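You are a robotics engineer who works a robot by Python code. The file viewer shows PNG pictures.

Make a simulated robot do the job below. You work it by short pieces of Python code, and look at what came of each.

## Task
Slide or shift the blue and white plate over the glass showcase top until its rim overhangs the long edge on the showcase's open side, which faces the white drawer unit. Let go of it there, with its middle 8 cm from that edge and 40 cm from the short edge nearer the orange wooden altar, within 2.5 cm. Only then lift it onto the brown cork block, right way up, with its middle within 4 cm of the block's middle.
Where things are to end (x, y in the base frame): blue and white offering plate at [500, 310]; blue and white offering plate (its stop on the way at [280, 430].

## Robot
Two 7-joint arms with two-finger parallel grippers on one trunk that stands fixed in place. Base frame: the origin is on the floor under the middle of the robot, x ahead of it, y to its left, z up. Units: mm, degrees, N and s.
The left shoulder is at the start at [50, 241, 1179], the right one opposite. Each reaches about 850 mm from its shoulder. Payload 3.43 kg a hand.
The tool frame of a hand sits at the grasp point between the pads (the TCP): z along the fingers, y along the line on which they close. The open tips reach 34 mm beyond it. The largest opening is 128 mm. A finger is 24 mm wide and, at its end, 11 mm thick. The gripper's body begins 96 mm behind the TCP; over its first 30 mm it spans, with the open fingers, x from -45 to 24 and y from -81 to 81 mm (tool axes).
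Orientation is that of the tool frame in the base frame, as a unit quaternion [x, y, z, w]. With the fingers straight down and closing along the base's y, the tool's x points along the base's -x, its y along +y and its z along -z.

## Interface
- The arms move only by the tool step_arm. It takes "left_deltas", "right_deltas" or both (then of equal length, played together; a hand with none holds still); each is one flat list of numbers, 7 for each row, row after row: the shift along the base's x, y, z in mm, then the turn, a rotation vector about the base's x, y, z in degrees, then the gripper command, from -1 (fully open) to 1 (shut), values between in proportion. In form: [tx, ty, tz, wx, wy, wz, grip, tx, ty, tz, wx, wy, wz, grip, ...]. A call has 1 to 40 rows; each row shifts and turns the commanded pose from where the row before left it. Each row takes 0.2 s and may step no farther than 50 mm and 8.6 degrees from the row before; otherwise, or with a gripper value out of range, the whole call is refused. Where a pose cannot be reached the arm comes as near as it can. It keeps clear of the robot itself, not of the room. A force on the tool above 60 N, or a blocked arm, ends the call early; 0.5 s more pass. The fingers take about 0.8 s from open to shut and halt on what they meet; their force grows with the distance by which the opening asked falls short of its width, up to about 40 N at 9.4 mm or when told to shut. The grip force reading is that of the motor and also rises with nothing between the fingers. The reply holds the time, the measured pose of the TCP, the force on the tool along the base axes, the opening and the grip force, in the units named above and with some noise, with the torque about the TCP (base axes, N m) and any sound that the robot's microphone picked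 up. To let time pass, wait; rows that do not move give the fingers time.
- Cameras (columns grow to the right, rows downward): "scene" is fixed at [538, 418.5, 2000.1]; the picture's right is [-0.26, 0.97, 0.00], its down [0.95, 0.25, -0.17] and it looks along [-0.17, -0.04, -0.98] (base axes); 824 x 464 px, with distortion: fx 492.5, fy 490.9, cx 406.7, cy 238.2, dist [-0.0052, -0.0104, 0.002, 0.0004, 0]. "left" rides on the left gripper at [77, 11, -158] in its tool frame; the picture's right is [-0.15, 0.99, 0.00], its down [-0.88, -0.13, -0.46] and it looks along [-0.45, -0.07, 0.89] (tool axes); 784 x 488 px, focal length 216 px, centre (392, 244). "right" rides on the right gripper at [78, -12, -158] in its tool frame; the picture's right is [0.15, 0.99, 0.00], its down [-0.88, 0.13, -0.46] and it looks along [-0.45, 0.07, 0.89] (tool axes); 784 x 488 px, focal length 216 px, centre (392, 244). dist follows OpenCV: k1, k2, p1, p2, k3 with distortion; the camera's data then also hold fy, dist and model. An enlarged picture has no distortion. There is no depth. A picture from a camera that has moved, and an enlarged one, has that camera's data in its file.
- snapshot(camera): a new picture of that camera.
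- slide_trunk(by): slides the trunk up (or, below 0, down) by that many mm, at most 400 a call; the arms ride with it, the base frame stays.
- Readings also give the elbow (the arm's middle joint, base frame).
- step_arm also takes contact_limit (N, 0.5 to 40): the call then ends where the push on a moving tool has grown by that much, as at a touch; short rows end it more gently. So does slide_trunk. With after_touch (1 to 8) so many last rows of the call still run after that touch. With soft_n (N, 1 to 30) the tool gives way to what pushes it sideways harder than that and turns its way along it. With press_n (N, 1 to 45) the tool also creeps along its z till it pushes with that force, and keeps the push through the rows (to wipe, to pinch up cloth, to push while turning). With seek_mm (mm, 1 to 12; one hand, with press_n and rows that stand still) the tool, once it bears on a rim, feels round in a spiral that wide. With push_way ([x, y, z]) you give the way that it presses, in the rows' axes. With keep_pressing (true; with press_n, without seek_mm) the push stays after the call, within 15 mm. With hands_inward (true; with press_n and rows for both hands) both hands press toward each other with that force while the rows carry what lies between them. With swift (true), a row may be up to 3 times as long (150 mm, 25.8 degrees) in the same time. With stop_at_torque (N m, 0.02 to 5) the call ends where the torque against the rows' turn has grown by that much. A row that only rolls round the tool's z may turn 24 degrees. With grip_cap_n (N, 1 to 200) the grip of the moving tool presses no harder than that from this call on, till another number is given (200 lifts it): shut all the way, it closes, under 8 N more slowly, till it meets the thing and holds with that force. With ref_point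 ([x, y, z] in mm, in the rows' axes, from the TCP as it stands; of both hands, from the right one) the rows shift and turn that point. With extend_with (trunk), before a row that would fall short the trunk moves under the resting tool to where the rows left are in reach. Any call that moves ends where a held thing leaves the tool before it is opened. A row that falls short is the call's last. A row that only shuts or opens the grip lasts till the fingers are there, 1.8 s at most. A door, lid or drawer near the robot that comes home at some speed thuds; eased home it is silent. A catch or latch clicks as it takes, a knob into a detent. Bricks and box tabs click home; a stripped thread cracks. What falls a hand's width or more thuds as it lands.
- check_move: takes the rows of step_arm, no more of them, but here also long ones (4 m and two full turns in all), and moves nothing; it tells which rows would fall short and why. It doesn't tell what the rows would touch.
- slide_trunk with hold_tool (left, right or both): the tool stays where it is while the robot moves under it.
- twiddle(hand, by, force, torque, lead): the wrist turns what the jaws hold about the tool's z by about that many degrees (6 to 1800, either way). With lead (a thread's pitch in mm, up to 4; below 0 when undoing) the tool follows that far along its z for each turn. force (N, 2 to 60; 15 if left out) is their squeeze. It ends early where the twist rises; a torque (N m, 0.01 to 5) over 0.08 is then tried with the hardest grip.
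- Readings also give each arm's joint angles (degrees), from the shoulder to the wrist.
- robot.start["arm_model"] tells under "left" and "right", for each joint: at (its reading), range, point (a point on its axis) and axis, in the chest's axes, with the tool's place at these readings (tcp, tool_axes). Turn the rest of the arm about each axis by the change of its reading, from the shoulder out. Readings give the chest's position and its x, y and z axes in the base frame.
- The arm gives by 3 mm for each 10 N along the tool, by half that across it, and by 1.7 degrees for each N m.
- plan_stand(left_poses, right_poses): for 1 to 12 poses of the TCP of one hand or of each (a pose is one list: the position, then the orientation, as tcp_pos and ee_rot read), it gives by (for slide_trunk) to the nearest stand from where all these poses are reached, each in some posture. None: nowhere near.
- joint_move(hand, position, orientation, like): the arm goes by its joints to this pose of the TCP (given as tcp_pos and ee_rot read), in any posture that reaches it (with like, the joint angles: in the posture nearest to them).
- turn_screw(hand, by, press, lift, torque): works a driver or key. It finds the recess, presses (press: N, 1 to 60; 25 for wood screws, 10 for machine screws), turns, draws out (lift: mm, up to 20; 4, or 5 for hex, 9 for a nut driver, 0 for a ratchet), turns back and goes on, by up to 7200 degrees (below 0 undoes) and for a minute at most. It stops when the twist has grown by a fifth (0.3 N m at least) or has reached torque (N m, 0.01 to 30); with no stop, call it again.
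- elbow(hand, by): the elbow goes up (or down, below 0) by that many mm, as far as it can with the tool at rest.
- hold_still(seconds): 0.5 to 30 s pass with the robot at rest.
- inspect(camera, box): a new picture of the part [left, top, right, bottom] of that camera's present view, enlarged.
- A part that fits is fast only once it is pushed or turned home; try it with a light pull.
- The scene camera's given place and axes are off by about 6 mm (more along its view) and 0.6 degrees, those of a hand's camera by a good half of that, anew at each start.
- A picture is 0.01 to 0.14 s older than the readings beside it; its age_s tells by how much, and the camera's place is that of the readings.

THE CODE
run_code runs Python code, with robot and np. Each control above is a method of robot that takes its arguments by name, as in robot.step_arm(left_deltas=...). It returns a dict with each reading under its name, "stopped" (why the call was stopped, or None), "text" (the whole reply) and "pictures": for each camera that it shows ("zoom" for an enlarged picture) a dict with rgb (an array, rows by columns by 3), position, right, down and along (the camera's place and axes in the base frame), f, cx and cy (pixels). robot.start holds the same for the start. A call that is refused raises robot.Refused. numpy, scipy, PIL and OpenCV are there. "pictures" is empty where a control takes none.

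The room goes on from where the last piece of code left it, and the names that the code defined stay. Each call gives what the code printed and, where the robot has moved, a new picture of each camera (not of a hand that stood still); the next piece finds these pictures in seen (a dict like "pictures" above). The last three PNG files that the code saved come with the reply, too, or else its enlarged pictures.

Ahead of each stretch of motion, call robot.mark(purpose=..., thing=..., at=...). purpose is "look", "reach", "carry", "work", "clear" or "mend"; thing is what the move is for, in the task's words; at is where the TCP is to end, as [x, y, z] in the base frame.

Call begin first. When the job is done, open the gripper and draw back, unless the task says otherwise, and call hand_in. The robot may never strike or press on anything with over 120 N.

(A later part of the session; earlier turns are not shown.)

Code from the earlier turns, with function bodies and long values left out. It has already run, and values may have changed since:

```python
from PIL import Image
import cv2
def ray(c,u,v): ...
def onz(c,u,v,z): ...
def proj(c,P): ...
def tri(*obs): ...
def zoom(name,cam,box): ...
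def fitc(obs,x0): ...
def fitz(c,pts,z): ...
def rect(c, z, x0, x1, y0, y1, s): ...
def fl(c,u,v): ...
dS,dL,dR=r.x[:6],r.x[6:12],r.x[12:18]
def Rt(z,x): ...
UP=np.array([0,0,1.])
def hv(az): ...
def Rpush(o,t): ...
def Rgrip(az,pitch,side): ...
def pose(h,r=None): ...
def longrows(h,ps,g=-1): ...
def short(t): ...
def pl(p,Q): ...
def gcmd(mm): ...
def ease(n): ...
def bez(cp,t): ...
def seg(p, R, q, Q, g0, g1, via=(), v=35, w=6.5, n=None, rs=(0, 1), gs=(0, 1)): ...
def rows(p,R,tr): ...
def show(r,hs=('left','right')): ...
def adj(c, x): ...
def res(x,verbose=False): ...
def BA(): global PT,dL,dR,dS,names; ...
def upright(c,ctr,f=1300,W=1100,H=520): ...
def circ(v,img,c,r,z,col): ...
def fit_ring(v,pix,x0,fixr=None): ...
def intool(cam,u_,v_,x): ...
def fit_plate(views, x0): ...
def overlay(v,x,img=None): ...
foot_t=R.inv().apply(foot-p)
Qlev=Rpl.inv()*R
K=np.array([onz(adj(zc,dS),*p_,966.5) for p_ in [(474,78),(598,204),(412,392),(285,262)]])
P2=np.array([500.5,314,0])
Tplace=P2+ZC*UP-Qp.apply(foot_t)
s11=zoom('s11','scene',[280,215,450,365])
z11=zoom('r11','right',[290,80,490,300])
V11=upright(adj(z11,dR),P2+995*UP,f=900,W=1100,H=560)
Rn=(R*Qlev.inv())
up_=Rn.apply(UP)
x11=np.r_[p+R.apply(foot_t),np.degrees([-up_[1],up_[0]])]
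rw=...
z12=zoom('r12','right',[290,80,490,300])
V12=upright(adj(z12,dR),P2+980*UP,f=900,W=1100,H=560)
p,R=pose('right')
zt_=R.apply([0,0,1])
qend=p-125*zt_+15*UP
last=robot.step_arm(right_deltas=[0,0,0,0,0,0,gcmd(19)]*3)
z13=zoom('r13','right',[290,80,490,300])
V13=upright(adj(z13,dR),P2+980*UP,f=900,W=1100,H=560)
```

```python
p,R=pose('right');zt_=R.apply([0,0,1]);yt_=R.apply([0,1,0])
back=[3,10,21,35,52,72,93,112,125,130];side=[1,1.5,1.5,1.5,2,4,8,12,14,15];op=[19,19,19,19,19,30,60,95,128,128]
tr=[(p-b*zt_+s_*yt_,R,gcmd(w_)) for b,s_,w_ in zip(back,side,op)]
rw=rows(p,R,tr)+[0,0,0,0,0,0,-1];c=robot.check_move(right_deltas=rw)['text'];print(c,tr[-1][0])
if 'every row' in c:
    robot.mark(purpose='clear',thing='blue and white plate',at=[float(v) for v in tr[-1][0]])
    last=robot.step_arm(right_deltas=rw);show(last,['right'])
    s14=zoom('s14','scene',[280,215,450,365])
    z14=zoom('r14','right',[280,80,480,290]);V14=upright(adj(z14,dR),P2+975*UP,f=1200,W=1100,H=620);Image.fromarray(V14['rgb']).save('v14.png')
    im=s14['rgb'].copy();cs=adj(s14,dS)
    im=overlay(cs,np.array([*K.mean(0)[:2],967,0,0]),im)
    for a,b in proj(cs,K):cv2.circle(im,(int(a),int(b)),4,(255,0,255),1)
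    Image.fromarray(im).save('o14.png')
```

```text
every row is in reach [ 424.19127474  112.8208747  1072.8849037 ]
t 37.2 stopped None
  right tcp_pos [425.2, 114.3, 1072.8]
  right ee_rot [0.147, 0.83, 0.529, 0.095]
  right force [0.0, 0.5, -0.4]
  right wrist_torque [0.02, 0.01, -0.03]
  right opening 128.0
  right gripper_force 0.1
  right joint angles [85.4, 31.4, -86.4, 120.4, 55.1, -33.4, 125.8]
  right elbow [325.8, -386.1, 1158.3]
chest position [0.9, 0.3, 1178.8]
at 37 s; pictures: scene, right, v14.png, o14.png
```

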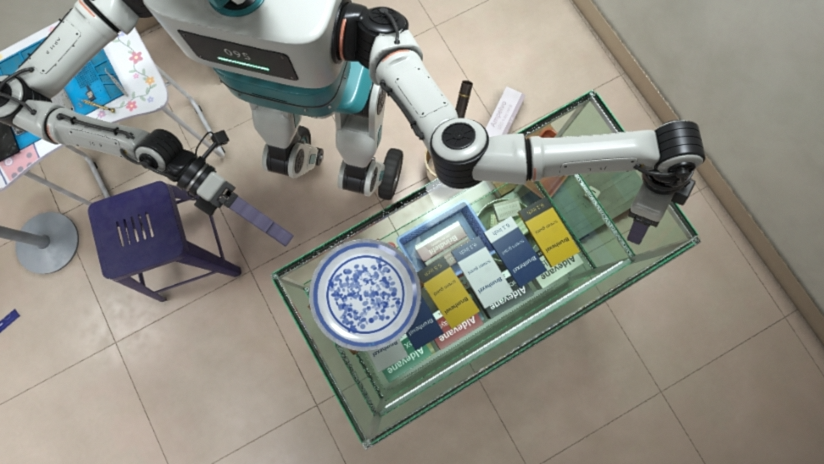

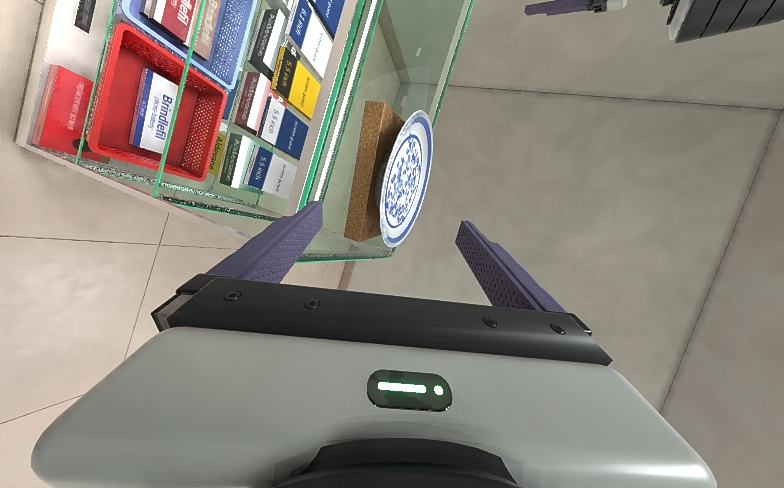

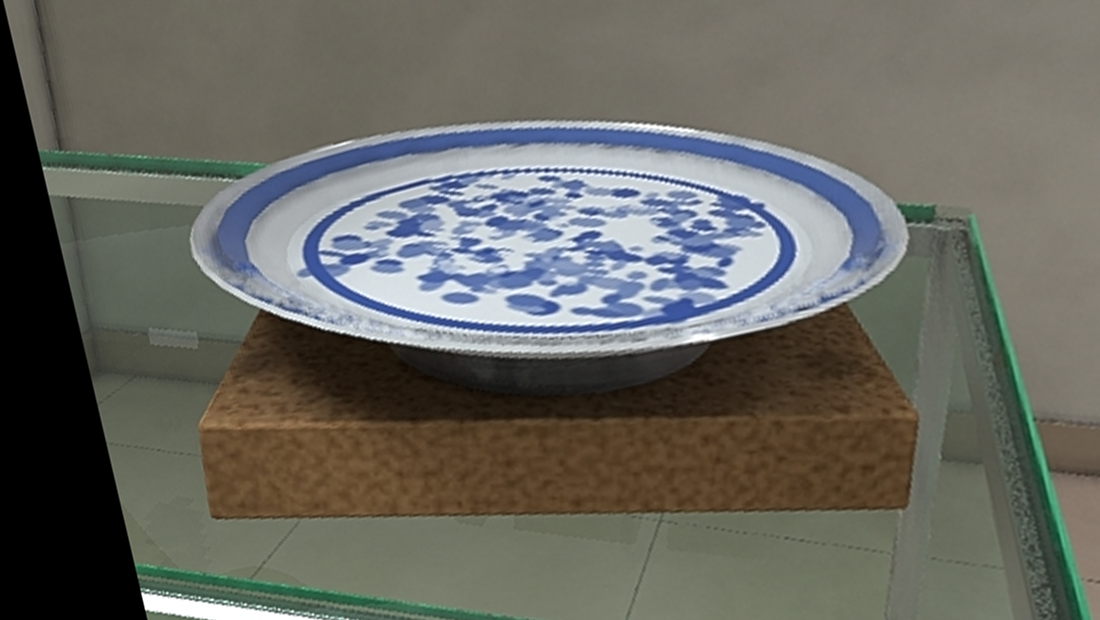

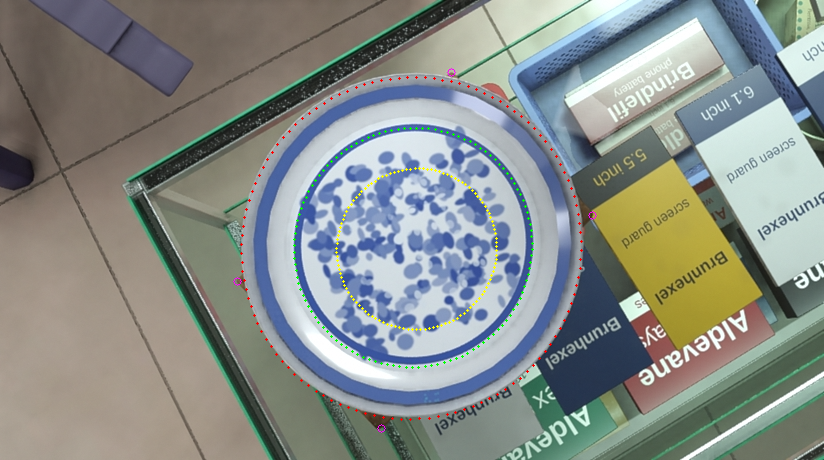

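Request:
hand_in()

```text
Handed in.
```

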